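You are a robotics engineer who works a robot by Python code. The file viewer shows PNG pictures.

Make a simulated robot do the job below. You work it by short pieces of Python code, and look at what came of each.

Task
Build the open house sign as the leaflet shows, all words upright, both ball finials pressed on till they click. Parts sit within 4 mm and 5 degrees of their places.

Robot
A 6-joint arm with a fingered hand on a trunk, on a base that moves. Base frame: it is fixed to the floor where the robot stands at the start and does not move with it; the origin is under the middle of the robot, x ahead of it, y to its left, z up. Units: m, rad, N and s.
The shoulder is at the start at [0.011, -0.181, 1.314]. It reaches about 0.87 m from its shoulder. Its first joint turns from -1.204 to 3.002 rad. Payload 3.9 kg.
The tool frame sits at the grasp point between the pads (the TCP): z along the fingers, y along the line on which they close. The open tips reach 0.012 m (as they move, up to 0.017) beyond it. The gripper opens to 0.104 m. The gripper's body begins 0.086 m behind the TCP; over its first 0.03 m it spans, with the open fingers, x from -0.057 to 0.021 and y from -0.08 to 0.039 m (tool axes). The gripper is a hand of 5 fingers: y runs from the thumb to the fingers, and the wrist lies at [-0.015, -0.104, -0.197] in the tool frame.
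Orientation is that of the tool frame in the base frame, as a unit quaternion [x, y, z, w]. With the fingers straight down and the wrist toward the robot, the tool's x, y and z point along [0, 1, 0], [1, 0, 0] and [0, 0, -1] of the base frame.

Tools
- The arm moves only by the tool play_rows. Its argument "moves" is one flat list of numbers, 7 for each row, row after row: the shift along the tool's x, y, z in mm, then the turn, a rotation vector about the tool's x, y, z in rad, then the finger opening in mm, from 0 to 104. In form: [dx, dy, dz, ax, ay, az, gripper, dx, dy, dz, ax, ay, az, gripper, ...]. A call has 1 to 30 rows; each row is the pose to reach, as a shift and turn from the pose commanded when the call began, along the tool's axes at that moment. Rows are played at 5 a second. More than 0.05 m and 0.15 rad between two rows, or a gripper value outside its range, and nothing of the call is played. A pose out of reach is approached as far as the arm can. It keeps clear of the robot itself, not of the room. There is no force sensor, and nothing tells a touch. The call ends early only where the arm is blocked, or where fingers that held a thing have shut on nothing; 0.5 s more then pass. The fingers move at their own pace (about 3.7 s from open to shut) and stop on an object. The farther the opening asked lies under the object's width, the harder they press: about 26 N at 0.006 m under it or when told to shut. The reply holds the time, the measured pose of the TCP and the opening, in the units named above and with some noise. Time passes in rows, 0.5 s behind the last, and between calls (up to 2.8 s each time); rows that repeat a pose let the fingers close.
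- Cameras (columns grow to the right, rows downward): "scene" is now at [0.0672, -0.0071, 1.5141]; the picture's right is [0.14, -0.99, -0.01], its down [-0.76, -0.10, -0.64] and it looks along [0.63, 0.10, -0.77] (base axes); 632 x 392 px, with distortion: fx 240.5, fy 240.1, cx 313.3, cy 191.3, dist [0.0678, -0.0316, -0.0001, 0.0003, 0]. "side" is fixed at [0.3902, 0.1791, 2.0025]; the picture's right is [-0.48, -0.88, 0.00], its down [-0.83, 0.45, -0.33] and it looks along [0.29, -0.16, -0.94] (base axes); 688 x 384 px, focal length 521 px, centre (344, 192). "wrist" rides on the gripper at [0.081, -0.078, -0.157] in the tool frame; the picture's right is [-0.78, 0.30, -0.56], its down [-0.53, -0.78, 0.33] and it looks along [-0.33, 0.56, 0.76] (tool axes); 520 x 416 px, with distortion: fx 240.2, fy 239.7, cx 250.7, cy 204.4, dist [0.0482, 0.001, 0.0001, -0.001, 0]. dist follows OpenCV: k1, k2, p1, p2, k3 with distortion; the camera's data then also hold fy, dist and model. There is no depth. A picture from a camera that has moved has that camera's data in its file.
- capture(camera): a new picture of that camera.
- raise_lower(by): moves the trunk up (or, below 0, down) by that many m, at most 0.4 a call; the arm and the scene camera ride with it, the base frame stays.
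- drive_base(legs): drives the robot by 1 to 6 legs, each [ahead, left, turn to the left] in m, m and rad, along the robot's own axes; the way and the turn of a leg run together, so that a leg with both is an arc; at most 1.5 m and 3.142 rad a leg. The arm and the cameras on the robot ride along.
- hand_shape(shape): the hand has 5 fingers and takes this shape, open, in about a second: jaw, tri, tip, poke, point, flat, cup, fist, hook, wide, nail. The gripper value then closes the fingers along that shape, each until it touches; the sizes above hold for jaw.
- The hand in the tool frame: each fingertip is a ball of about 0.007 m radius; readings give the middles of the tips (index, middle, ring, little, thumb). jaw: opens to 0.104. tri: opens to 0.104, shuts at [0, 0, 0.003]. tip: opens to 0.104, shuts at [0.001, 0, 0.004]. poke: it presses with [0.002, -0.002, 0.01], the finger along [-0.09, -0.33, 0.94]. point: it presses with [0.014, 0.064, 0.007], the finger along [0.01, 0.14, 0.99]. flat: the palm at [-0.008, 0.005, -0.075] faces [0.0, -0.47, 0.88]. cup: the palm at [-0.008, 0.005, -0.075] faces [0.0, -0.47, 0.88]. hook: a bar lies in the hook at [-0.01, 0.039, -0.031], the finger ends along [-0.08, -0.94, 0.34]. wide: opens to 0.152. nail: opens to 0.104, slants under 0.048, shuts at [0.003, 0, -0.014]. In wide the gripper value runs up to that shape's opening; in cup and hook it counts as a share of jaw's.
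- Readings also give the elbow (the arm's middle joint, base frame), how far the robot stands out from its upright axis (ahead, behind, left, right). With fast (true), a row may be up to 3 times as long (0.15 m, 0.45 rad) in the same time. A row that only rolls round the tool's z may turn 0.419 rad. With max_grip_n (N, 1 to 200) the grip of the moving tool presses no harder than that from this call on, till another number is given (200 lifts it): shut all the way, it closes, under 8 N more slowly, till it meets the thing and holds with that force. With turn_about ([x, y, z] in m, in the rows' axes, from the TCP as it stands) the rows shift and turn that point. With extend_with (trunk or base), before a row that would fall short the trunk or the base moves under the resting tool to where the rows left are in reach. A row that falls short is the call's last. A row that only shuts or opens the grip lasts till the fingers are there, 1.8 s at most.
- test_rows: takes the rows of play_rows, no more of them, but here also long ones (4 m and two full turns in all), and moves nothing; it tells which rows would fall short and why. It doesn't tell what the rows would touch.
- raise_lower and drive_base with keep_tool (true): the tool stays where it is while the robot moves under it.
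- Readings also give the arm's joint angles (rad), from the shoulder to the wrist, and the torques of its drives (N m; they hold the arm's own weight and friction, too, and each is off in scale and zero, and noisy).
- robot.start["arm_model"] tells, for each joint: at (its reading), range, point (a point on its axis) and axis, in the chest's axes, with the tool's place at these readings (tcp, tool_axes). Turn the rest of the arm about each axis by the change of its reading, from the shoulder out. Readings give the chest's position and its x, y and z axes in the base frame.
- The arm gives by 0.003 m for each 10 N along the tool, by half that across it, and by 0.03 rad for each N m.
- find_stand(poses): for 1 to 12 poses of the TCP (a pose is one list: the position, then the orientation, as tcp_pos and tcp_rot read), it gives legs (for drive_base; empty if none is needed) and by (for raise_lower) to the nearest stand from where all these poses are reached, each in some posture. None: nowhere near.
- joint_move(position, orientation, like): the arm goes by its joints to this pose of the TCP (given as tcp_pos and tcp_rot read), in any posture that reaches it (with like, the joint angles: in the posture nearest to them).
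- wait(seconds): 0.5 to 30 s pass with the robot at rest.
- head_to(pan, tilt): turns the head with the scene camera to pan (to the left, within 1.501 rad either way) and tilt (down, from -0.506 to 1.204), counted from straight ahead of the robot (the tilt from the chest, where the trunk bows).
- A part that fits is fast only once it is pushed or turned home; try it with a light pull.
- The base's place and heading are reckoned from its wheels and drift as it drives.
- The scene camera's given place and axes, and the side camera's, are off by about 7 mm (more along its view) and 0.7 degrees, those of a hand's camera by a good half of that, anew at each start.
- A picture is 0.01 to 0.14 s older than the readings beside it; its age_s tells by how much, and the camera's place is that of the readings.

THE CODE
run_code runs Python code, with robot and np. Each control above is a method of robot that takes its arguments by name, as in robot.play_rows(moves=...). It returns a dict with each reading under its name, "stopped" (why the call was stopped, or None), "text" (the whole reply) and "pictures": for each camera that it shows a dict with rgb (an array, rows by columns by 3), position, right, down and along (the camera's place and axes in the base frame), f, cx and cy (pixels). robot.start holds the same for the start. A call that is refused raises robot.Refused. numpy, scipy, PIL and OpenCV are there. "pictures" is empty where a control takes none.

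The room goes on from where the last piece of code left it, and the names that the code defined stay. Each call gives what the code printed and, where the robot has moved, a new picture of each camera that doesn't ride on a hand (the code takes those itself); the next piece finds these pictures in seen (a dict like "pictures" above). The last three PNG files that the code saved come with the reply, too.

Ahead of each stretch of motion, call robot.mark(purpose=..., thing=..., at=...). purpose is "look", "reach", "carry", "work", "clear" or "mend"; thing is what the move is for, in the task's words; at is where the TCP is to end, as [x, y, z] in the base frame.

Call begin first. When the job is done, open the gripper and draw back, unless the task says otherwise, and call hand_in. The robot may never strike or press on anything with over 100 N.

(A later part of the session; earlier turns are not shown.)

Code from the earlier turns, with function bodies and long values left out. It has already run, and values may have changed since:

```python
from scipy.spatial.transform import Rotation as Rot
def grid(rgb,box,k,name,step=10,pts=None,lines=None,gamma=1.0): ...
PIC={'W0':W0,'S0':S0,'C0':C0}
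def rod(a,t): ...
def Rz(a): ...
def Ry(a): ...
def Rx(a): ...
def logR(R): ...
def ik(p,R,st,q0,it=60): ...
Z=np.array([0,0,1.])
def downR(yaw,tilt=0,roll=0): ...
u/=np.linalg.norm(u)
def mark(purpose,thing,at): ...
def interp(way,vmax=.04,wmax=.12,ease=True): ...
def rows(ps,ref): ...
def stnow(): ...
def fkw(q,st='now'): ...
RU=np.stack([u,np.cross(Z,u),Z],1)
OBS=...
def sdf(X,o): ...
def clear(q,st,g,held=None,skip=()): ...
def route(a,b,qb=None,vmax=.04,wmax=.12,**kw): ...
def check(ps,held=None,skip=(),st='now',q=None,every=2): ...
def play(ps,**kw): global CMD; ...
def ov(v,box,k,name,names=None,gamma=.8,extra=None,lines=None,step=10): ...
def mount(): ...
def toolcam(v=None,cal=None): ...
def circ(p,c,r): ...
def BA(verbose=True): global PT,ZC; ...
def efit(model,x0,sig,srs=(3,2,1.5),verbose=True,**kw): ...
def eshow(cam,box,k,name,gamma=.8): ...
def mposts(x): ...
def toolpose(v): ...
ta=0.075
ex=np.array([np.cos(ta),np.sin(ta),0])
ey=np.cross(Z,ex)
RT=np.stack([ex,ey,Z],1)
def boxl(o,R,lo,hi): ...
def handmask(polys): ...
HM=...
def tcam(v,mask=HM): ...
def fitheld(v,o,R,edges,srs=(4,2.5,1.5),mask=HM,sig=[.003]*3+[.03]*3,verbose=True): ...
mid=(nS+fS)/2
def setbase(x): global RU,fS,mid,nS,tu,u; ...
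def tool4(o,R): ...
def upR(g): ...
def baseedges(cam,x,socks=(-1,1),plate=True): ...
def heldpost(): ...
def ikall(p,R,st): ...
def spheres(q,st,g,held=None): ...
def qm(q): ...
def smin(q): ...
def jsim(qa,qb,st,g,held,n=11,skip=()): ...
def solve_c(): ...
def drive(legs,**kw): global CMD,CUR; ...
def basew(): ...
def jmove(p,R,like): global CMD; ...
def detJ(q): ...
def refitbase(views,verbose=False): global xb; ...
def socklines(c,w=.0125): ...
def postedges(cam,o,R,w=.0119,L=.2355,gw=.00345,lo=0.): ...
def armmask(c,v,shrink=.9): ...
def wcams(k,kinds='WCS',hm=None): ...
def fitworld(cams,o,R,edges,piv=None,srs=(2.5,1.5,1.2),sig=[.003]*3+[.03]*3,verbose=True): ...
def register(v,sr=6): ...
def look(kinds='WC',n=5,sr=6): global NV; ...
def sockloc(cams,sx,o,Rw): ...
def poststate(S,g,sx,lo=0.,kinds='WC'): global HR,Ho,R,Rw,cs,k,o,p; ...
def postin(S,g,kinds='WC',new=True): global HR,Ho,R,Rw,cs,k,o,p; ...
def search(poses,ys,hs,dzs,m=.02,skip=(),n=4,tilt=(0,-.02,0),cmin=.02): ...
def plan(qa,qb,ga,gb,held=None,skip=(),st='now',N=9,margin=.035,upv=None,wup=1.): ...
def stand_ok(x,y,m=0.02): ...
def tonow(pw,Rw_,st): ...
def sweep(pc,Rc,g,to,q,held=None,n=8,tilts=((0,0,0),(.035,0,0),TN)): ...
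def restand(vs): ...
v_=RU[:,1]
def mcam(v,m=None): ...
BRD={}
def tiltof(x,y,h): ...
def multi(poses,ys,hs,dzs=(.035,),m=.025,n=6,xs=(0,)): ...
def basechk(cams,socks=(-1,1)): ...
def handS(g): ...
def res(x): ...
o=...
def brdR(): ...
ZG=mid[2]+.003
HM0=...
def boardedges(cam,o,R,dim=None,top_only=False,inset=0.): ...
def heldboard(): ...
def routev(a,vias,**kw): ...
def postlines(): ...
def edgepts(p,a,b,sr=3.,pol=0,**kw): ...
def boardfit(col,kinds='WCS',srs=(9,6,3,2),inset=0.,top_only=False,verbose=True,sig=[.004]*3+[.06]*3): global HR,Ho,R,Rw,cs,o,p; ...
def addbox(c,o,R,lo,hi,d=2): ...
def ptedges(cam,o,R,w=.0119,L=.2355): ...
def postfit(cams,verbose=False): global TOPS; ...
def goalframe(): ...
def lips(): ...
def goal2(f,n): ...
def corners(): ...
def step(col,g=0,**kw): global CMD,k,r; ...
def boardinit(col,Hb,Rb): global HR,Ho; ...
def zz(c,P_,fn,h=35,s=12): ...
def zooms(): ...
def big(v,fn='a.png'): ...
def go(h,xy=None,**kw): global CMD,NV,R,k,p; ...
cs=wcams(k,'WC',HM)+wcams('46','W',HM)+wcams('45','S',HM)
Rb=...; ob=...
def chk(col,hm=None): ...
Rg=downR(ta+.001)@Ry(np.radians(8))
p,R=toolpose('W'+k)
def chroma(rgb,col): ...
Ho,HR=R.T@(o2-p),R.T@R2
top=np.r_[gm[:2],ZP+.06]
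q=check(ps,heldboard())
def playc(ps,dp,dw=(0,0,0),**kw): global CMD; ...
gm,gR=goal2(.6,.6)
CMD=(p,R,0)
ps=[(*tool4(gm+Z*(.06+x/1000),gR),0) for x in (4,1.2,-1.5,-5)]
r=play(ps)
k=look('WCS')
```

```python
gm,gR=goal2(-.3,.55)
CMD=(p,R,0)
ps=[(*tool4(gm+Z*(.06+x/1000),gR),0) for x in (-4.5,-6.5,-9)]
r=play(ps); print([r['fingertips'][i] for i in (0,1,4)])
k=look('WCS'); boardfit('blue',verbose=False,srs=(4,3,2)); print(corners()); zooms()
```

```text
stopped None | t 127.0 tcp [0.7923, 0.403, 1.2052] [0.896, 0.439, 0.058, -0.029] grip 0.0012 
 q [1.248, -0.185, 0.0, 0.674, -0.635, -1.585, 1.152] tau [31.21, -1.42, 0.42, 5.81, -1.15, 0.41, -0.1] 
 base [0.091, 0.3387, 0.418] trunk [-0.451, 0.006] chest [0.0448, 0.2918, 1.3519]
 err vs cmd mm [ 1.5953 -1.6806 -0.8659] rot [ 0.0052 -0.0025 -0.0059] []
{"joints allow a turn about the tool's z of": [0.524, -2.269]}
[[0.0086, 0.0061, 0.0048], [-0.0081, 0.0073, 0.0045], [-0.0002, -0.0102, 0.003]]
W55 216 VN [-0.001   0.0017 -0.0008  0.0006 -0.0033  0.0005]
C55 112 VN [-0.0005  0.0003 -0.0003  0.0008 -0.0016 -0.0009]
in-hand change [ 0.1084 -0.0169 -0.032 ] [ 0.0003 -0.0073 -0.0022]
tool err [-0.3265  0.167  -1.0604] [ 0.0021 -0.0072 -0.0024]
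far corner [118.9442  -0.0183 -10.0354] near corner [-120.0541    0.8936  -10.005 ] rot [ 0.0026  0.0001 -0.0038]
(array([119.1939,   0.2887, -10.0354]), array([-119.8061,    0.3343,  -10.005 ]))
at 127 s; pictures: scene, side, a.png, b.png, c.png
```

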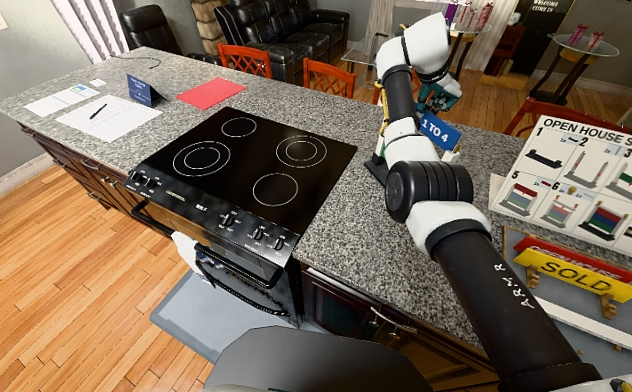

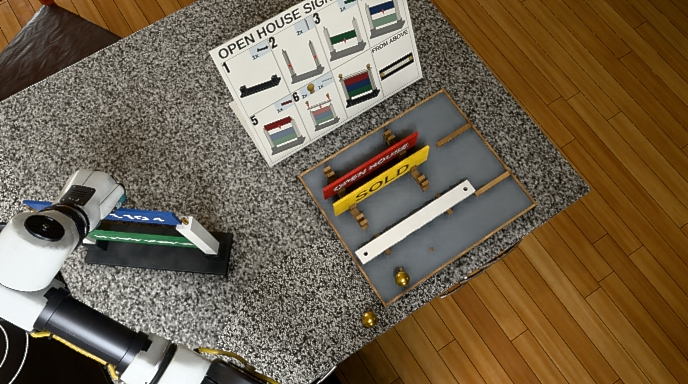

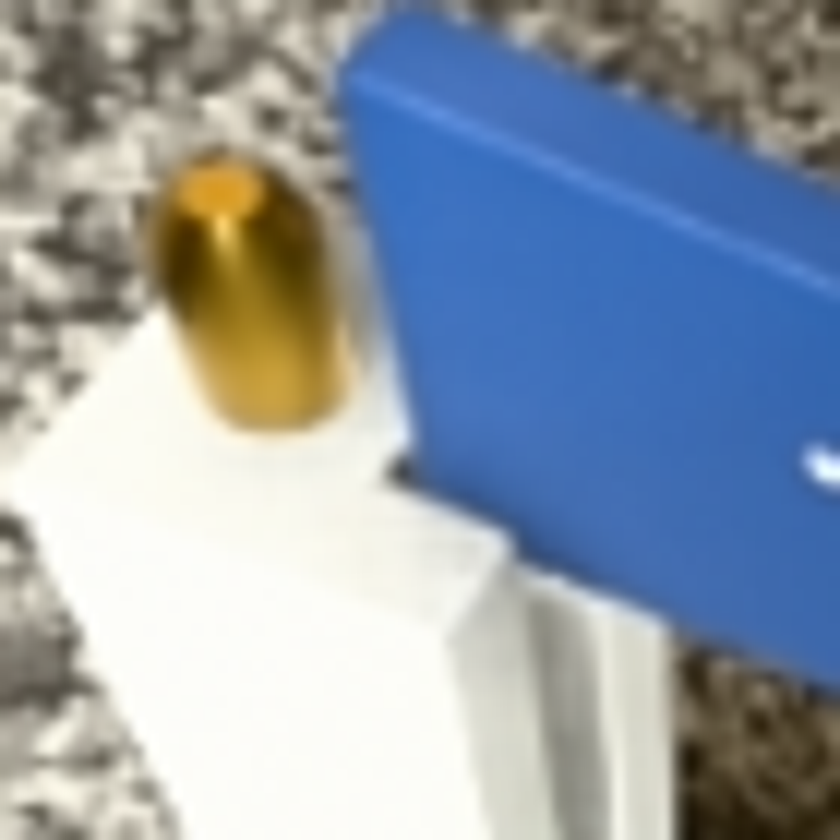

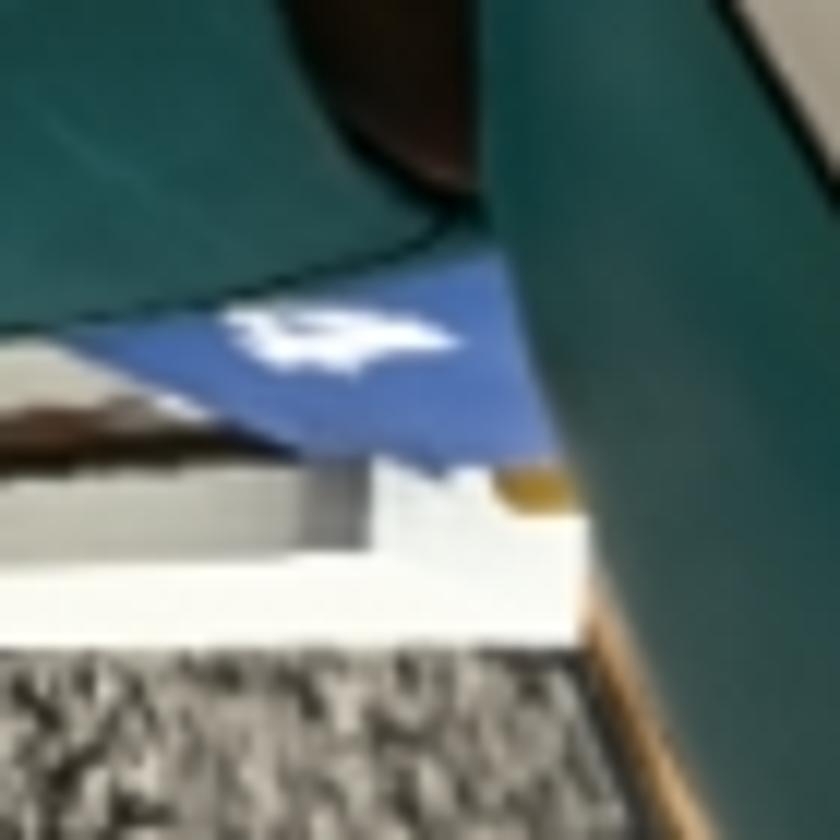

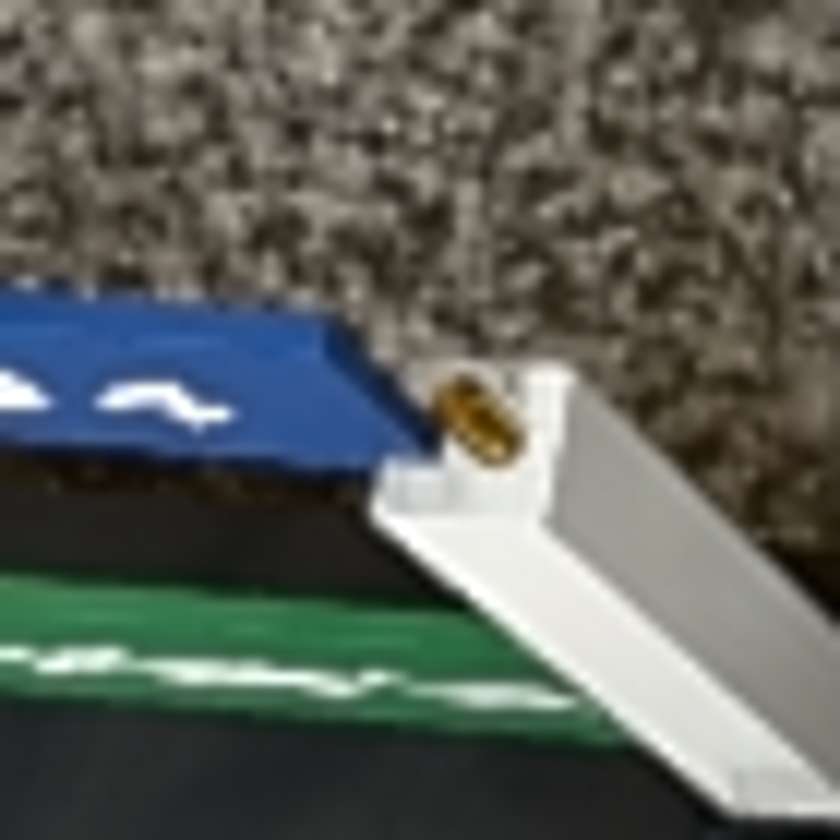

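```python
gm,gR=goal2(0,.6)
CMD=(p,R,0); bot2=np.r_[gm[:2],ZG+.12]
ps=interp([CMD,(*tool4(bot2,gR),0)],vmax=.014,wmax=.02,ease=True); print(robot.test_rows(moves=rows(ps,CMD))['text'])
r=playc(ps,u*.001); print([r['fingertips'][i] for i in (0,1,4)])
k=look('WCS'); boardfit('blue',inset=.012,top_only=True,verbose=False,srs=(3,2,2))
print('top over its place',(o[2]-bot2[2])*1000); big('W'+k)
```

```text
every row is in reach
fingertips at the last pose, as now bent (base frame): [[0.804, 0.406, 1.087], [0.795, 0.392, 1.085], [0.769, 0.379, 1.151], [0.76, 0.37, 1.155], [0.785, 0.409, 1.087]]
stopped None | t 130.3 tcp [0.7934, 0.4031, 1.0894] [0.896, 0.439, 0.061, -0.029] grip 0.0011 
 q [1.068, -0.176, 0.0, 0.649, -0.665, -1.405, 1.257] tau [29.32, -2.13, 0.53, 6.42, -1.31, 0.26, -0.16] 
 base [0.091, 0.3387, 0.418] trunk [-0.451, 0.006] chest [0.0446, 0.2918, 1.3519]
 err vs cmd mm [ 2.2792 -2.5486  1.8725] rot [ 0.0021 -0.0034 -0.0049] []
{"joints allow a turn about the tool's z of": [0.524, -2.269]}
[[0.0086, 0.0061, 0.0048], [-0.01, 0.0072, 0.0038], [-0.0002, -0.0102, 0.003]]
W56 174 VN [-0.0023  0.0017 -0.0015  0.0011 -0.002  -0.0002]
C56 125 VN [-0.0007  0.0001 -0.0001  0.0005 -0.0012 -0.0009]
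in-hand change [ 0.2768 -0.0731 -0.7379] [-0.0009 -0.016  -0.006 ]
tool err [ 0.7623 -1.3827  2.4478] [-0.0007 -0.0039 -0.0027]
far corner [ 119.4096   -1.0204 -125.7432] near corner [-119.5725   -1.1588 -122.8237] rot [-0.0013  0.0122  0.0006]
top over its place 3.2120064232141754
at 130 s; pictures: scene, side, a.png
```

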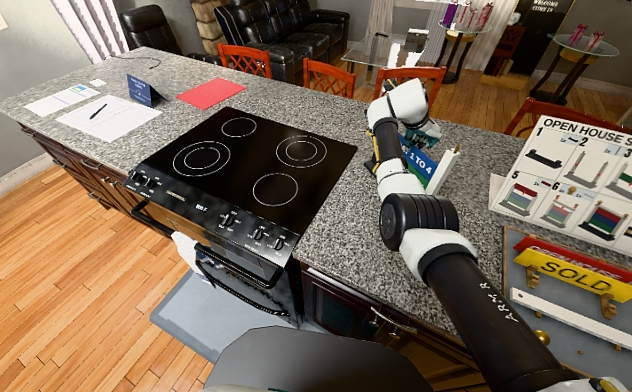

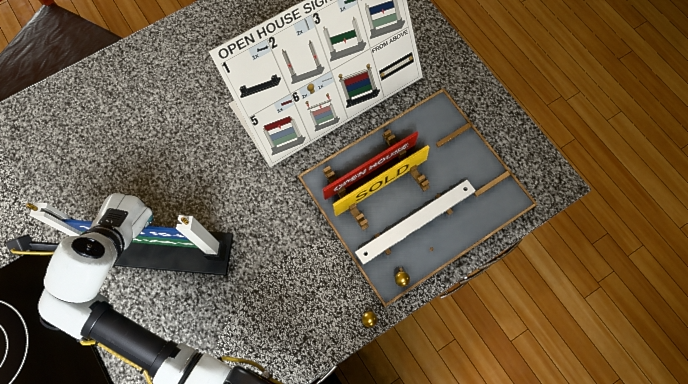

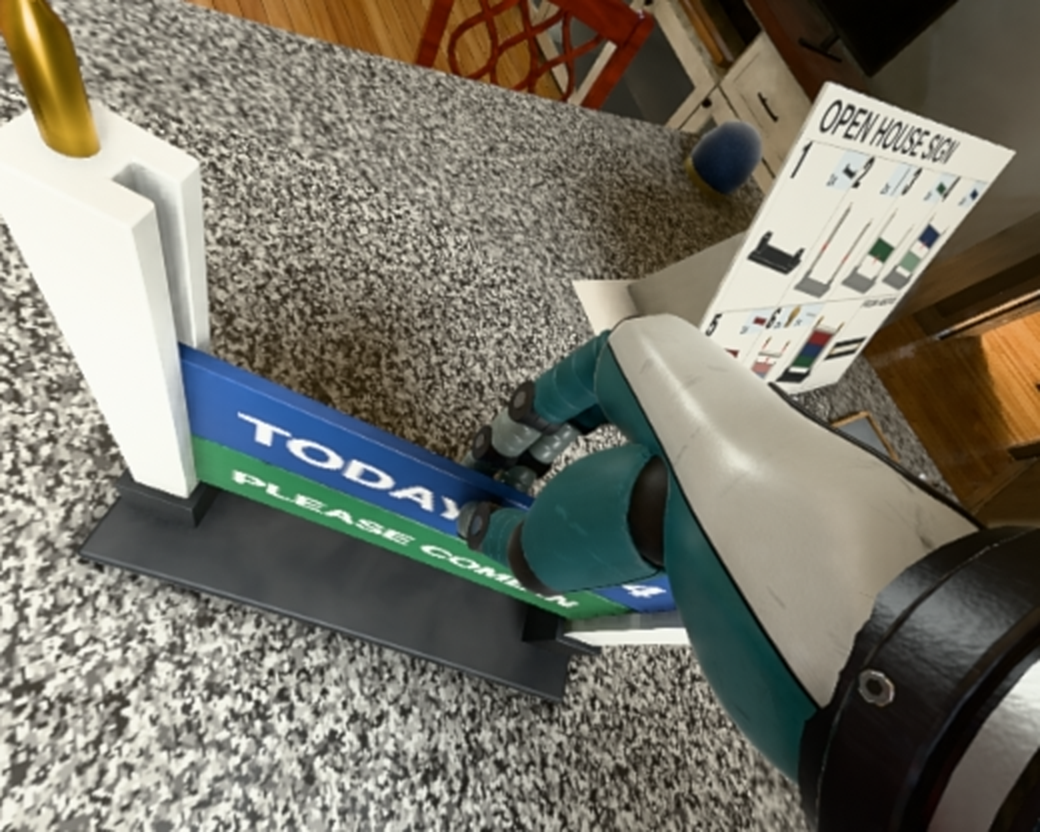

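```python
CMD=(p,R,0)
pt,Rt=p-Z*.0025+v_*.001,R
up1=pt+Z*.04
mark('clear','blue board',up1)
r=play([(pt,Rt,0),(pt,Rt,18),(pt+Z*.007,Rt,18),(pt+Z*.022,Rt,18),(up1,Rt,18)])
k=look('WCS'); p,R=toolpose('W'+k); basechk(wcams(k,'WS',HM))
OBS['sgr']=(np.r_[mid[:2],ZG+.06],RU,np.array([.12,.003,.06]))
# red board from the earlier hand camera pictures
cs=wcams('46','W',HM)+wcams('47','W',HM)+wcams('48','W',HM)+wcams('49','W',HM)+wcams(k,'S',HM)
for c in cs: c['img']=chroma(c['rgb'],'red')
ob,Rb=fitworld(cs,*BRD['red'],lambda c,o,R:boardedges(c,o,R,top_only=True),piv=BRD['red'][0],srs=(4,3,2),sig=[.003]*3+[.01,.01,.02],verbose=True)
print(ob,Rb)
gRd=ob-Rg@np.array([-.0005,-.0005,-.0138])
CMD=(p,R,18)
ps=routev(CMD,[(gRd+Z*.06,Rg,18),(gRd+Z*.04,Rg,18)],qb=[.4,.9,0,1.1,.95,-1.05,0],N=12,margin=.055); q=check(ps); print(robot.test_rows(moves=rows(ps,CMD))['text'])
print(smin(q)); print(robot.test_rows(moves=rows(ps+[(gRd,Rg,18),(gRd+Z*.05,Rg,18),(gRd+Z*.09,Rg,18)],CMD))['text'])
```

```text
stopped None | t 132.4 tcp [0.793, 0.4046, 1.1281] [0.896, 0.439, 0.059, -0.03] grip 0.0175 
 q [1.121, -0.182, 0.0, 0.672, -0.654, -1.471, 1.216] tau [28.75, -1.91, 0.42, 5.95, -1.18, 0.25, -0.2] 
 base [0.091, 0.3387, 0.418] trunk [-0.451, 0.006] chest [0.0445, 0.2918, 1.3519]
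 err vs cmd mm [ 1.7041 -0.6128  0.6238] rot [-0.0007  0.0039 -0.002 ] []
{"joints allow a turn about the tool's z of": [0.524, -2.269]}
W57 198 VN [-0.0022  0.0021 -0.002   0.0002 -0.0014 -0.0002]
C57 128 VN [-0.0007  0.0003 -0.0003  0.0007 -0.0014 -0.0008]
Traceback (most recent call last):
  File "code121", line 6, in <module>
    k=look('WCS'); p,R=toolpose('W'+k); basechk(wcams(k,'WS',HM))
                                        ~~~~~~~^^^^^^^^^^^^^^^^^^
  File "code72", line 3, in basechk
    d=efit(lambda x:sum([baseedges(c,xb+np.r_[x,np.zeros(7)],socks=socks) for c in cams],[]),[0,0,0],[.003,.003,.02],srs=(3,2,1.5),verbose=False); print('base moved',d[:2]*1000,d[2]); return d
  File "code23", line 73, in efit
    s_=least_squares(res,(x-x0)/sig,loss='cauchy',f_scale=1.5); x=x0+s_.x*sig
ValueError: could not broadcast input array from shape (124,) into shape (193,)
at 132 s; pictures: scene, side
```

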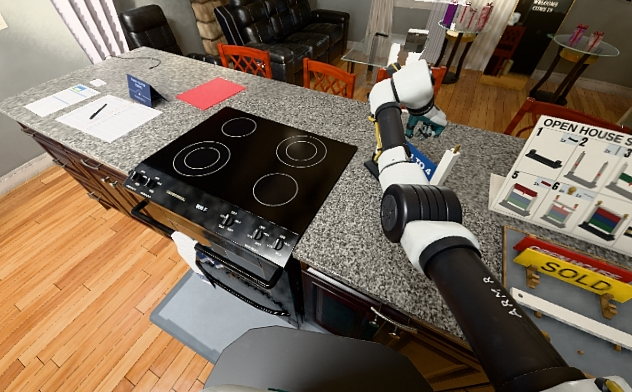

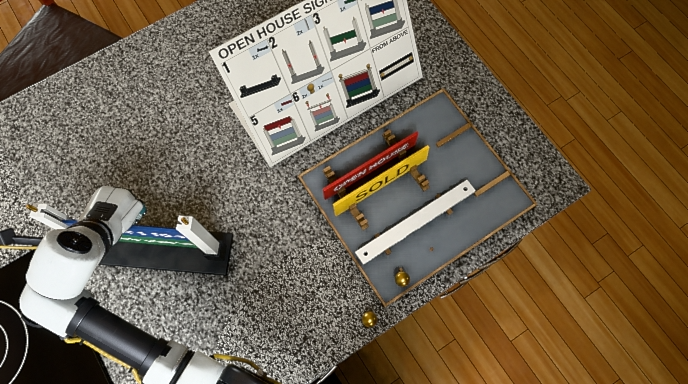

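```python
OBS['sgr']=(np.r_[mid[:2],ZG+.06],RU,np.array([.12,.003,.06]))
cs=wcams('46','W',HM)+wcams('47','W',HM)+wcams('48','W',HM)+wcams('49','W',HM)+wcams(k,'S',HM)
for c in cs: c['img']=chroma(c['rgb'],'red')
ob,Rb=fitworld(cs,*BRD['red'],lambda c,o,R:boardedges(c,o,R,top_only=True),piv=BRD['red'][0],srs=(4,3,2),sig=[.003]*3+[.01,.01,.02],verbose=True)
print(ob,Rb)
gRd=ob-Rg@np.array([-.0005,-.0005,-.0138])
CMD=(p,R,18)
ps=routev(CMD,[(gRd+Z*.06,Rg,18),(gRd+Z*.04,Rg,18)],qb=[.4,.9,0,1.1,.95,-1.05,0],N=12,margin=.055); q=check(ps); print(robot.test_rows(moves=rows(ps,CMD))['text'])
print(smin(q)); print(robot.test_rows(moves=rows(ps+[(gRd,Rg,18),(gRd+Z*.05,Rg,18),(gRd+Z*.09,Rg,18)],CMD))['text']); big('W'+k)
```

```text
fit [-0.0004  0.0001  0.      0.0024  0.0317  0.0001] 
 sd [0.0001 0.0001 0.0001 0.0024 0.0208 0.0013] 
 edges [(48, -0.08), (41, -0.01), None, (3, -0.31), (11, 0.01), (51, -0.09), None, (4, 0.07), (2, -1.14), (60, -0.02), None, (6, 0.12), (6, -0.01), (60, 0.03), None, (8, -0.0), (26, 0.42), (27, 0.37), (3, 0.16), (3, -0.18)]
[ 0.7271 -0.0688  0.989 ] [[-0.0709 -0.9975  0.0054]
 [ 0.9975 -0.0709  0.0003]
 [ 0.0001  0.0054  1.    ]]
0 [0.806 0.397 1.133] [ 1.09 -0.16  0.78 -0.61 -1.49  1.16] err 0.0000 clear 0.024 sgr 4
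2 [0.844 0.34  1.154] [ 1.06  0.    0.93 -0.36 -1.43  1.04] err 0.0001 clear 0.054 pinN 12
4 [0.866 0.265 1.149] [ 0.96  0.2   1.1  -0.05 -1.35  0.9 ] err 0.0001 clear 0.068 pinN 20
6 [0.864 0.188 1.129] [ 0.8   0.42  1.26  0.25 -1.26  0.78] err 0.0001 clear 0.066 leaf 6
8 [0.843 0.114 1.106] [ 0.61  0.64  1.38  0.53 -1.15  0.66] err 0.0000 clear 0.063 leaf 1
10 [0.809 0.045 1.084] [ 0.39  0.87  1.46  0.79 -1.03  0.55] err 0.0000 clear 0.085 leaf 1
12 [ 0.767 -0.018  1.061] [ 0.15  1.12  1.5   1.04 -0.92  0.44] err 0.0000 clear 0.064 red 4
14 [ 0.727 -0.066  1.031] [-0.08  1.3   1.5   1.22 -0.83  0.34] err 0.0000 clear 0.031 red 1
15 [ 0.727 -0.066  1.015] [-0.05  1.24  1.47  1.18 -0.85  0.31] err 0.0000 clear 0.017 red 1
would fall short: row 14, 15 (row 14: the arm can't take that pose from this posture; short by 0.004 m and 0.0 rad; another posture of the arm reaches the last pose; with extend_with the robot looks for a place from which the rows are in reach)
fingertips at the last pose, as now bent (base frame): [[0.739, -0.06, 1.015], [0.741, -0.078, 1.013], [0.72, -0.103, 1.069], [0.72, -0.115, 1.075], [0.707, -0.071, 1.015]]
0.03942061611160926
would fall short: row 14, 15, 19 (row 14: the arm can't take that pose from this posture; short by 0.004 m and 0.0 rad; the last pose is in reach with the trunk moved by -0.3 m; with extend_with the robot looks for a place from which the rows are in reach)
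fingertips at the last pose, as now bent (base frame): [[0.739, -0.06, 1.065], [0.741, -0.077, 1.063], [0.72, -0.103, 1.119], [0.72, -0.115, 1.125], [0.707, -0.071, 1.065]]
at 132 s; pictures: scene, side, a.png
```

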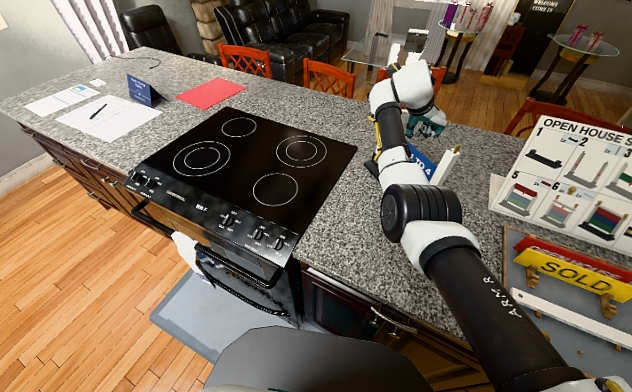

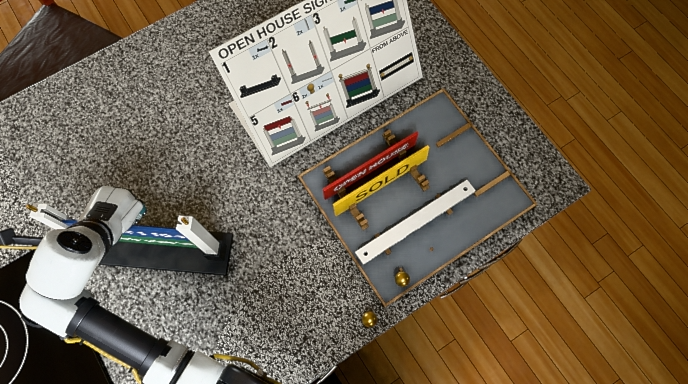

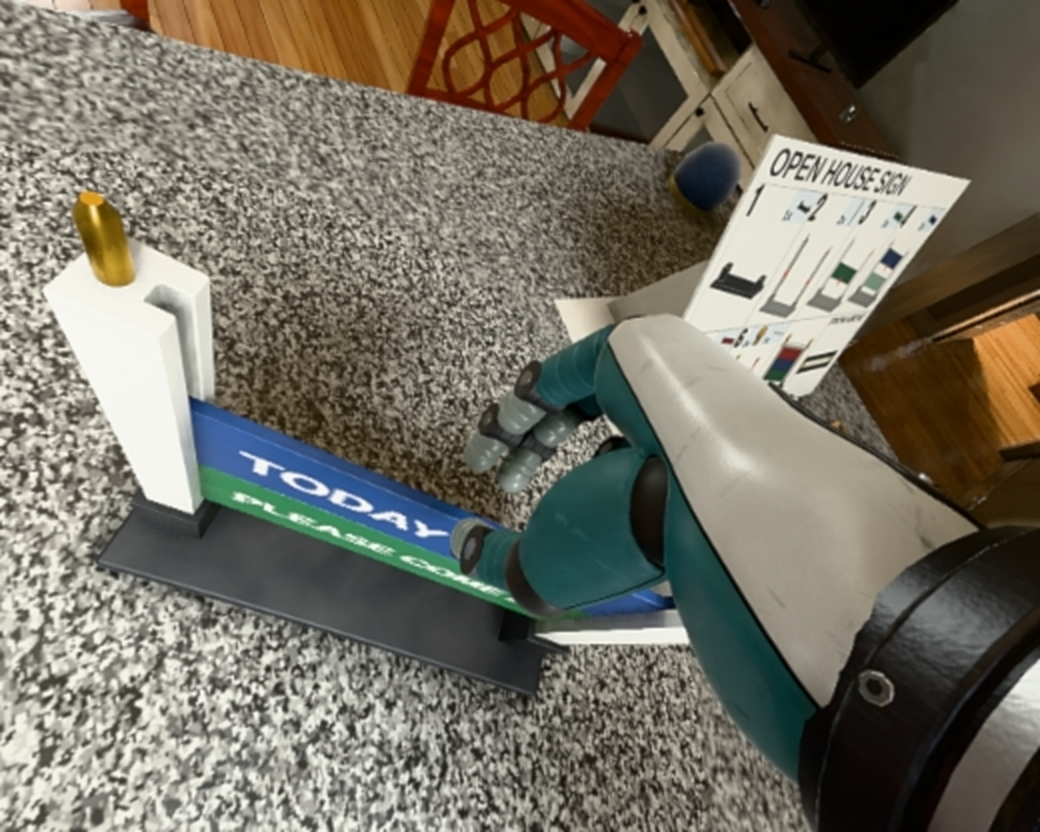

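```python
BRD['red']=(ob,Rb)
for ty in (8,5,2,-1):
  for rx in (-4,0,4):
    Rt=downR(ta-.002)@Ry(np.radians(ty))@Rx(np.radians(rx)); H_=Rt.T@Rb; Rs=Rz(-.045)@gR@H_.T; s=f'{ty} {rx}'
    for n,p_,R_,q0 in (('pick',gRd,Rt,0),('+60',gRd+Z*.06,Rt,0),('top',top+Z*.025,Rs,1),('low',top-Z*.08,Rs,1)):
        q,e,_=ik(p_,R_,'now',[[.4,.9,0,1.1,.95,-1.05,0],[1.25,-.2,0,.8,-.6,-1.62,1.05]][q0])
        s+=f' | {n} e{e*1000:.0f} s{smin(q):.3f} q2 {q[1]:.2f} q4 {q[3]:.2f}'
    print(s)
```

```text
8 -4 | pick e0 s0.050 q2 1.16 q4 1.45 | +60 e2 s0.000 q2 1.52 q4 1.55 | top e0 s0.079 q2 -0.21 q4 0.79 | low e0 s0.084 q2 -0.21 q4 0.83
8 0 | pick e0 s0.055 q2 1.11 q4 1.39 | +60 e0 s0.029 q2 1.32 q4 1.50 | top e0 s0.074 q2 -0.19 q4 0.75 | low e0 s0.081 q2 -0.19 q4 0.81
8 4 | pick e0 s0.058 q2 1.06 q4 1.33 | +60 e0 s0.041 q2 1.21 q4 1.44 | top e0 s0.068 q2 -0.17 q4 0.71 | low e0 s0.077 q2 -0.17 q4 0.78
5 -4 | pick e0 s0.052 q2 1.14 q4 1.47 | +60 e2 s0.000 q2 1.51 q4 1.58 | top e0 s0.069 q2 -0.21 q4 0.70 | low e0 s0.076 q2 -0.21 q4 0.75
5 0 | pick e0 s0.056 q2 1.10 q4 1.42 | +60 e0 s0.029 q2 1.31 q4 1.53 | top e0 s0.063 q2 -0.19 q4 0.65 | low e0 s0.072 q2 -0.19 q4 0.72
5 4 | pick e0 s0.059 q2 1.05 q4 1.36 | +60 e0 s0.042 q2 1.19 q4 1.47 | top e0 s0.056 q2 -0.17 q4 0.59 | low e0 s0.066 q2 -0.17 q4 0.69
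2 -4 | pick e0 s0.053 q2 1.12 q4 1.49 | +60 e1 s0.000 q2 1.49 q4 1.60 | top e0 s0.059 q2 -0.22 q4 0.60 | low e0 s0.066 q2 -0.21 q4 0.66
2 0 | pick e0 s0.058 q2 1.08 q4 1.44 | +60 e0 s0.031 q2 1.28 q4 1.55 | top e0 s0.051 q2 -0.20 q4 0.54 | low e0 s0.061 q2 -0.20 q4 0.62
2 4 | pick e0 s0.061 q2 1.03 q4 1.39 | +60 e0 s0.044 q2 1.17 q4 1.49 | top e0 s0.040 q2 -0.18 q4 0.45 | low e0 s0.054 q2 -0.18 q4 0.57
-1 -4 | pick e0 s0.055 q2 1.10 q4 1.51 | +60 e0 s0.007 q2 1.43 q4 1.62 | top e0 s0.046 q2 -0.22 q4 0.48 | low e0 s0.055 q2 -0.22 q4 0.56
-1 0 | pick e0 s0.060 q2 1.06 q4 1.46 | +60 e0 s0.034 q2 1.25 q4 1.57 | top e0 s0.034 q2 -0.20 q4 0.39 | low e0 s0.048 q2 -0.20 q4 0.50
-1 4 | pick e0 s0.064 q2 1.01 q4 1.41 | +60 e0 s0.046 q2 1.15 q4 1.51 | top e0 s0.014 q2 -0.18 q4 0.21 | low e0 s0.038 q2 -0.18 q4 0.43
at 132 s; pictures: none, as the robot has not moved
```

```python
Rg=downR(ta-.002)@Ry(np.radians(8))@Rx(np.radians(2))
gRd=ob-Rg@np.array([-.0005,-.0005,-.0138])+ex*0; print(gRd,Rg.T@(ob-Z*.0175-gRd))
gRd=ob-Z*.0175-Rg@np.array([-.003,-.0007,.0035])
ps=routev(CMD,[(gRd+Z*.052+ey*.035+ex*.015,Rg,18),(gRd+Z*.038+ey*.005,Rg,18),(gRd+Z*.034,Rg,18)],qb=[.4,.9,0,1.1,.95,-1.05,0],N=12,margin=.06); q=check(ps); print(robot.test_rows(moves=rows(ps,CMD))['text'])
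print(smin(q)); print(robot.test_rows(moves=rows(ps+[(gRd,Rg,18),(gRd+Z*.035,Rg,18),(gRd+Z*.055+ey*.02,Rg,18),(gRd+Z*.075+ey*.05,Rg,18)],CMD))['text'])
```

```text
[ 0.7269 -0.0664  0.9754] [-0.0029  0.0001  0.0035]
0 [0.804 0.401 1.134] [ 1.09 -0.17  0.79 -0.61 -1.49  1.17] err 0.0000 clear 0.026 sgr 4
2 [0.834 0.366 1.163] [ 1.07 -0.03  0.96 -0.35 -1.46  1.06] err 0.0001 clear 0.059 pinN 12
4 [0.851 0.302 1.168] [ 0.96  0.17  1.18  0.02 -1.42  0.94] err 0.0000 clear 0.068 pinN 10
6 [0.842 0.231 1.145] [ 0.79  0.39  1.35  0.33 -1.36  0.84] err 0.0000 clear 0.087 postN 10
8 [0.823 0.164 1.115] [ 0.63  0.58  1.44  0.55 -1.3   0.76] err 0.0000 clear 0.082 leaf 6
10 [0.799 0.1   1.084] [ 0.48  0.75  1.48  0.73 -1.23  0.65] err 0.0000 clear 0.087 leaf 6
12 [0.772 0.036 1.054] [ 0.33  0.92  1.48  0.87 -1.16  0.5 ] err 0.0000 clear 0.063 red 4
14 [ 0.741 -0.028  1.028] [ 0.17  1.07  1.47  1.01 -1.09  0.3 ] err 0.0000 clear 0.029 red 4
16 [ 0.728 -0.066  1.009] [ 0.04  1.18  1.43  1.15 -0.94  0.25] err 0.0000 clear 0.012 red 1
every row is in reach
fingertips at the last pose, as now bent (base frame): [[0.74, -0.06, 1.009], [0.741, -0.078, 1.006], [0.722, -0.103, 1.063], [0.722, -0.115, 1.069], [0.707, -0.071, 1.01]]
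0.046301352019262366
would fall short: row 21 (row 21: the arm can't take that pose from this posture; short by 0.023 m and 0.0 rad; another posture of the arm reaches the last pose; with extend_with the robot looks for a place from which the rows are in reach)
fingertips at the last pose, as now bent (base frame): [[0.736, -0.01, 1.05], [0.737, -0.027, 1.047], [0.718, -0.053, 1.104], [0.718, -0.065, 1.11], [0.704, -0.021, 1.05]]
at 132 s; pictures: scene, side
```

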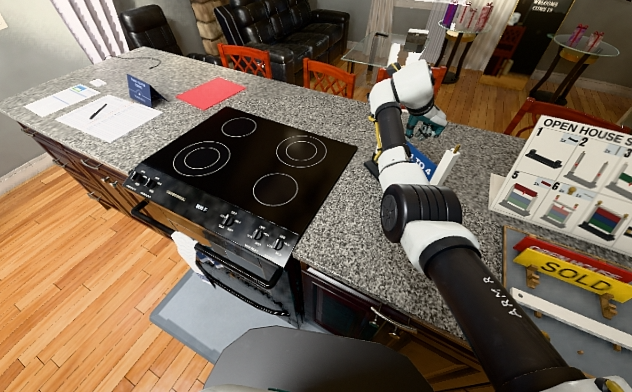

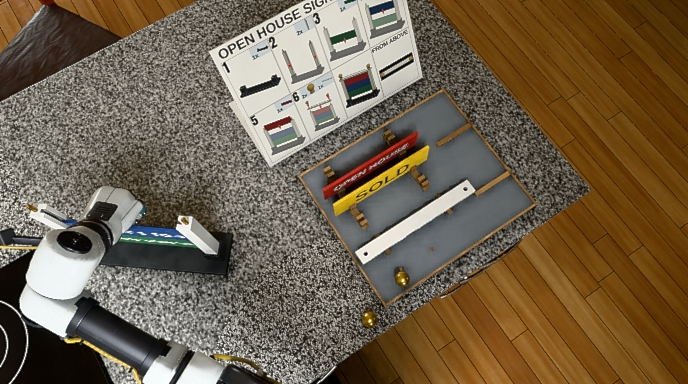

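```python
mark('reach','red board',gRd)
r=playc(ps,(.0005,-.0024,-.003),(-.012,.008,.003))
k=look('WCS'); p,R=toolpose('W'+k); print((p-CMD[0])@RT*1000,logR(R@Rg.T))
o2,R2=chk('red'); big('W'+k)
grid(PIC['C'+k]['rgb'],(350,90,480,250),6,'b.png',step=0)
cs=wcams(k,'CS',HM)
for c in cs: c['img']=chroma(c['rgb'],'blue')
og,Rgw=fitworld(cs,bot2,gR,lambda c,o,R:boardedges(c,o,R,inset=.012),piv=bot2,srs=(3,2,2),sig=[.004,.004,.004]+[.01,.03,.03],verbose=False)
print('blue',(og-bot2)@gR*1000,logR(Rgw@gR.T)@gR)
```

```text
stopped None | t 136.4 tcp [0.7241, -0.0691, 1.0116] [0.678, 0.731, 0.036, -0.063] grip 0.0175 
 q [0.087, 1.138, 0.0, 1.417, 1.103, -0.99, 0.246] tau [12.4, 16.58, 0.52, 3.17, -0.8, 0.5, -0.11] 
 base [0.091, 0.3386, 0.418] trunk [-0.451, 0.006] chest [0.0424, 0.2869, 1.3516]
 err vs cmd mm [-2.503   1.7141  4.9645] rot [ 0.0134 -0.0096 -0.0086] []
{"joints allow a turn about the tool's z of": [2.094, -0.698]}
W58 12 VN [-0.001  -0.0005 -0.0003  0.     -0.0025 -0.0002]
C58 247 VN [-0.0005  0.0001 -0.0001  0.0006 -0.0014 -0.0007]
[-2.4286  0.0517  1.0117] [ 0.003   0.001  -0.0023]
board seen off by [-0.0705 -0.201   0.0499] [-0.0001  0.0001  0.    ]
blue [ 0.0041 -0.7511  0.3018] [ 0.0145 -0.0014  0.0029]
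at 136 s; pictures: scene, side, a.png, b.png
```

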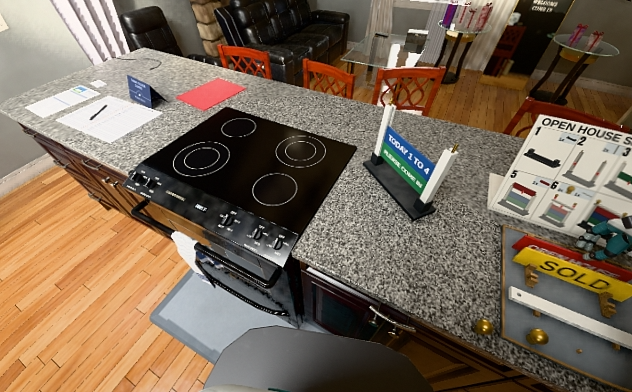

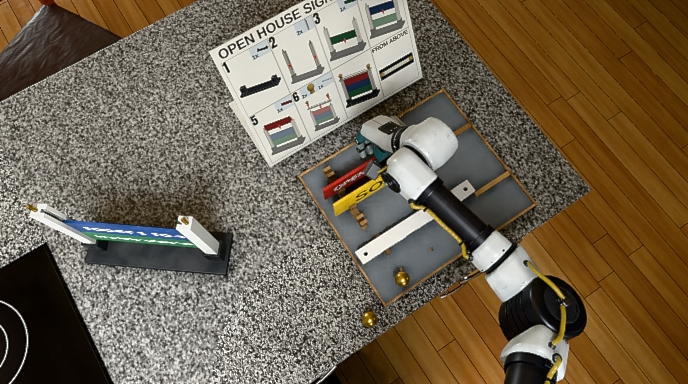

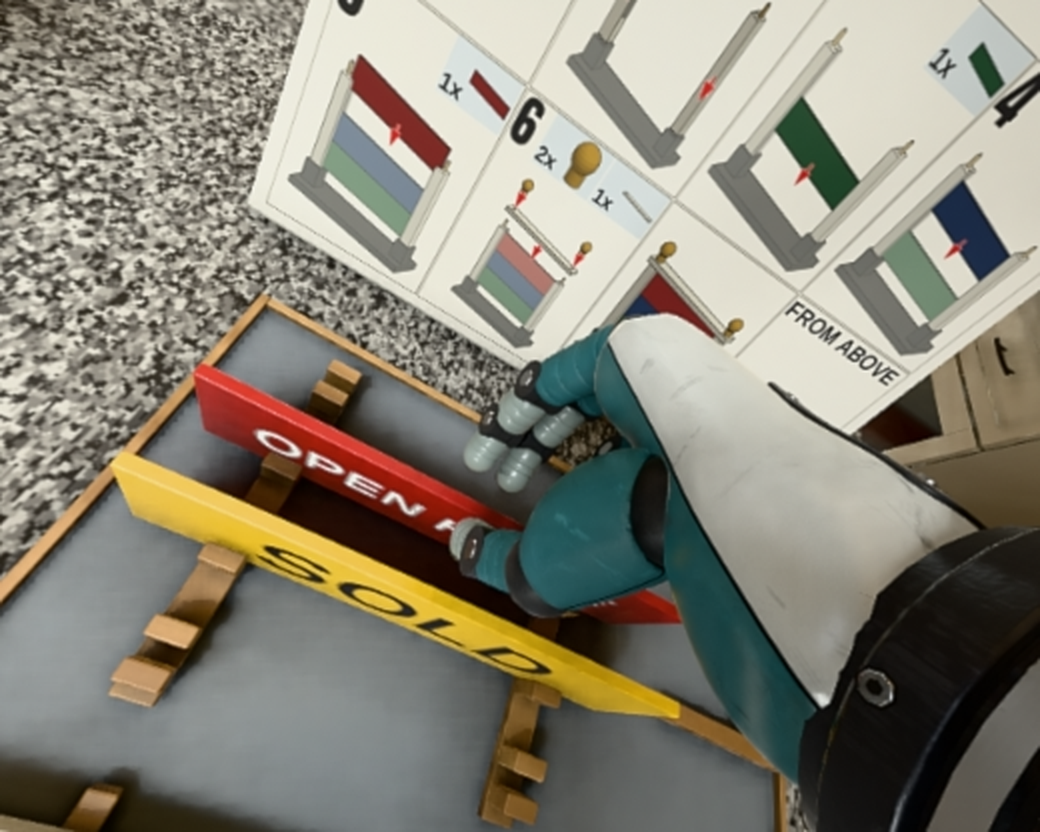

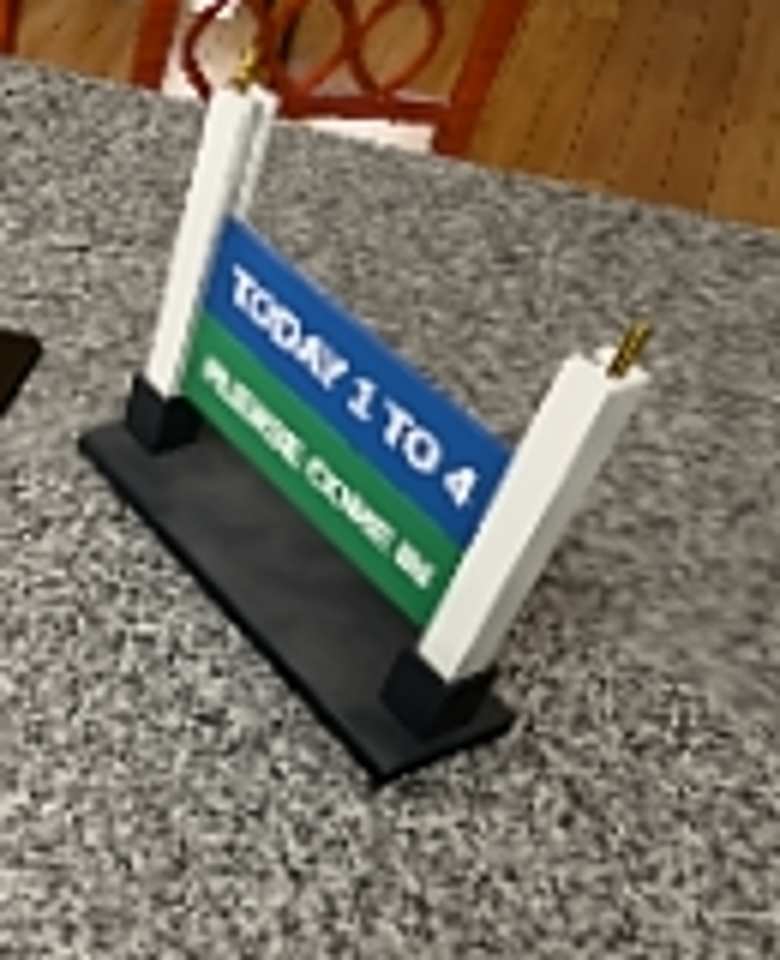

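```python
gRd=o2-Z*.0178-Rg@np.array([-.003,-.0007,.0035])
CMD=(p,R,18)
ps=[(gRd+Z*.027+ex*.0005,Rg,18),(gRd+Z*.014+ex*.001,Rg,18),(gRd+Z*.003+ex*.001,Rg,18),(gRd,Rg,18),(gRd,Rg,0)]
check(ps,skip=('red',),every=1)
r=play(ps,max_grip_n=8); print([r['fingertips'][i] for i in (0,1,4)])
k=look('WCS'); p,R=toolpose('W'+k); print((p-gRd)@RT*1000); o2,R2=chk('red',HM0); Ho,HR=R.T@(o2-p),R.T@R2; HoR,HRR=Ho.copy(),HR.copy(); print(Ho); big('W'+k)
OBS.pop('red'); CMD=(p,R,0)
HR=rod(HR[:,2],.04)@HR
ps=routev(CMD,[(*tool4(top+.045*Z-v_*.035,gR),0),(*tool4(top+.034*Z,gR),0)],pre=[(p+Z*.028,R,0),(p+Z*.046+ex*.006+ey*.003,R,0)],qb=[1.25,-.2,0,.8,-.6,-1.62,1.05],held=heldboard(),N=12,upv=HR[:,2],wup=2.,margin=.04,vmax=.035)
print(len(ps)); q=check(ps,heldboard(),every=1); print(robot.test_rows(moves=rows(ps,CMD))['text']); print(OBS['tray'])
```

```text
0 [ 0.728 -0.066  1.002] [ 0.07  1.14  1.41  1.11 -0.97  0.24] err 0.0001 clear 0.019 yel 4
1 [ 0.729 -0.066  0.989] [ 0.08  1.1   1.39  1.09 -0.96  0.21] err 0.0000 clear 0.016 yel 7
2 [ 0.729 -0.066  0.978] [ 0.09  1.07  1.36  1.07 -0.96  0.19] err 0.0000 clear 0.007 yel 7
3 [ 0.728 -0.067  0.975] [ 0.09  1.07  1.36  1.07 -0.95  0.19] err 0.0000 clear 0.005 yel 7
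4 [ 0.728 -0.067  0.975] [ 0.09  1.07  1.36  1.07 -0.95  0.19] err 0.0000 clear 0.009 yel 7
stopped None | t 138.6 tcp [0.7269, -0.0722, 0.9747] [0.677, 0.733, 0.031, -0.062] grip 0.001 
 q [0.15, 1.031, 0.0, 1.318, 1.035, -0.993, 0.15] tau [13.67, 15.65, 0.48, 3.68, -0.72, 0.58, -0.14] 
 base [0.091, 0.3387, 0.418] trunk [-0.451, 0.006] chest [0.0425, 0.2869, 1.3516]
 err vs cmd mm [ 0.8354 -3.6161 -0.6837] rot [-0.0073  0.0034 -0.0008] []
{"joints allow a turn about the tool's z of": [1.92, -0.698]}
[[0.009, 0.0084, 0.0048], [-0.0081, 0.008, 0.0044], [0.0003, -0.0092, 0.0037]]
W59 few matches 3
C59 247 VN [-0.0007  0.0001 -0.0001  0.0007 -0.0013 -0.0008]
[ 2.2214 -3.7738 -0.2554]
board seen off by [ 2.9215 -1.9426  0.0021] [0.0002 0.0002 0.0047]
[ 0.0014 -0.0006 -0.0141]
20
0 [ 0.73  -0.07   0.989] [ 0.11  1.09  1.37  1.08 -0.98  0.19] err 0.0000 clear 0.017 tray 16
1 [ 0.734 -0.068  1.015] [ 0.13  1.13  1.4   1.1  -1.02  0.22] err 0.0000 clear 0.030 yel 32
2 [ 0.754 -0.045  1.024] [ 0.27  1.01  1.38  0.93 -1.12  0.26] err 0.0001 clear 0.052 tray 16
3 [ 0.773 -0.018  1.03 ] [ 0.4   0.88  1.34  0.75 -1.21  0.31] err 0.0001 clear 0.058 tray 16
4 [0.791 0.01  1.039] [ 0.52  0.77  1.3   0.59 -1.28  0.35] err 0.0000 clear 0.060 leaf 32
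5 [0.807 0.038 1.051] [ 0.62  0.67  1.26  0.44 -1.33  0.39] err 0.0000 clear 0.050 leaf 30
6 [0.82  0.067 1.065] [ 0.71  0.58  1.21  0.3  -1.37  0.44] err 0.0000 clear 0.046 leaf 28
7 [0.832 0.095 1.08 ] [ 0.79  0.49  1.16  0.18 -1.4   0.49] err 0.0000 clear 0.046 leaf 28
8 [0.841 0.124 1.097] [ 0.87  0.41  1.1   0.07 -1.42  0.54] err 0.0000 clear 0.051 leaf 26
9 [0.848 0.152 1.114] [ 0.94  0.34  1.04 -0.04 -1.44  0.59] err 0.0000 clear 0.060 leaf 24
10 [0.853 0.181 1.132] [ 1.01  0.27  0.98 -0.13 -1.45  0.64] err 0.0000 clear 0.074 leaf 22
11 [0.856 0.21  1.15 ] [ 1.08  0.21  0.91 -0.22 -1.46  0.7 ] err 0.0000 clear 0.079 pinN 38
12 [0.856 0.24  1.168] [ 1.14  0.15  0.84 -0.29 -1.48  0.76] err 0.0000 clear 0.089 pinN 38
13 [0.855 0.269 1.185] [ 1.21  0.09  0.77 -0.36 -1.49  0.83] err 0.0000 clear 0.088 pinN 10
14 [0.851 0.298 1.203] [ 1.27  0.04  0.69 -0.41 -1.5   0.9 ] err 0.0000 clear 0.088 postN 20
15 [0.844 0.327 1.22 ] [ 1.33 -0.02  0.61 -0.46 -1.51  0.97] err 0.0001 clear 0.068 postN 18
16 [0.835 0.355 1.237] [ 1.39 -0.07  0.53 -0.5  -1.53  1.04] err 0.0001 clear 0.050 pinN 16
17 [0.825 0.383 1.254] [ 1.45 -0.12  0.45 -0.54 -1.54  1.11] err 0.0000 clear 0.033 pinN 16
18 [0.805 0.399 1.249] [ 1.37 -0.16  0.6  -0.57 -1.62  1.1 ] err 0.0000 clear 0.015 pinN 16
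19 [0.794 0.406 1.245] [ 1.33 -0.19  0.67 -0.59 -1.65  1.1 ] err 0.0000 clear 0.011 pinN 16
every row is in reach
fingertips at the last pose, as now bent (base frame): [[0.802, 0.41, 1.234], [0.792, 0.396, 1.232], [0.766, 0.385, 1.291], [0.759, 0.376, 1.297], [0.782, 0.413, 1.234]]
(array([ 0.638, -0.134,  0.919]), array([[ 0.9972, -0.0749,  0.    ],
       [ 0.0749,  0.9972,  0.    ],
       [ 0.    ,  0.    ,  1.    ]]), array([0.17 , 0.2  , 0.005]))
at 139 s; pictures: scene, side, a.png
```

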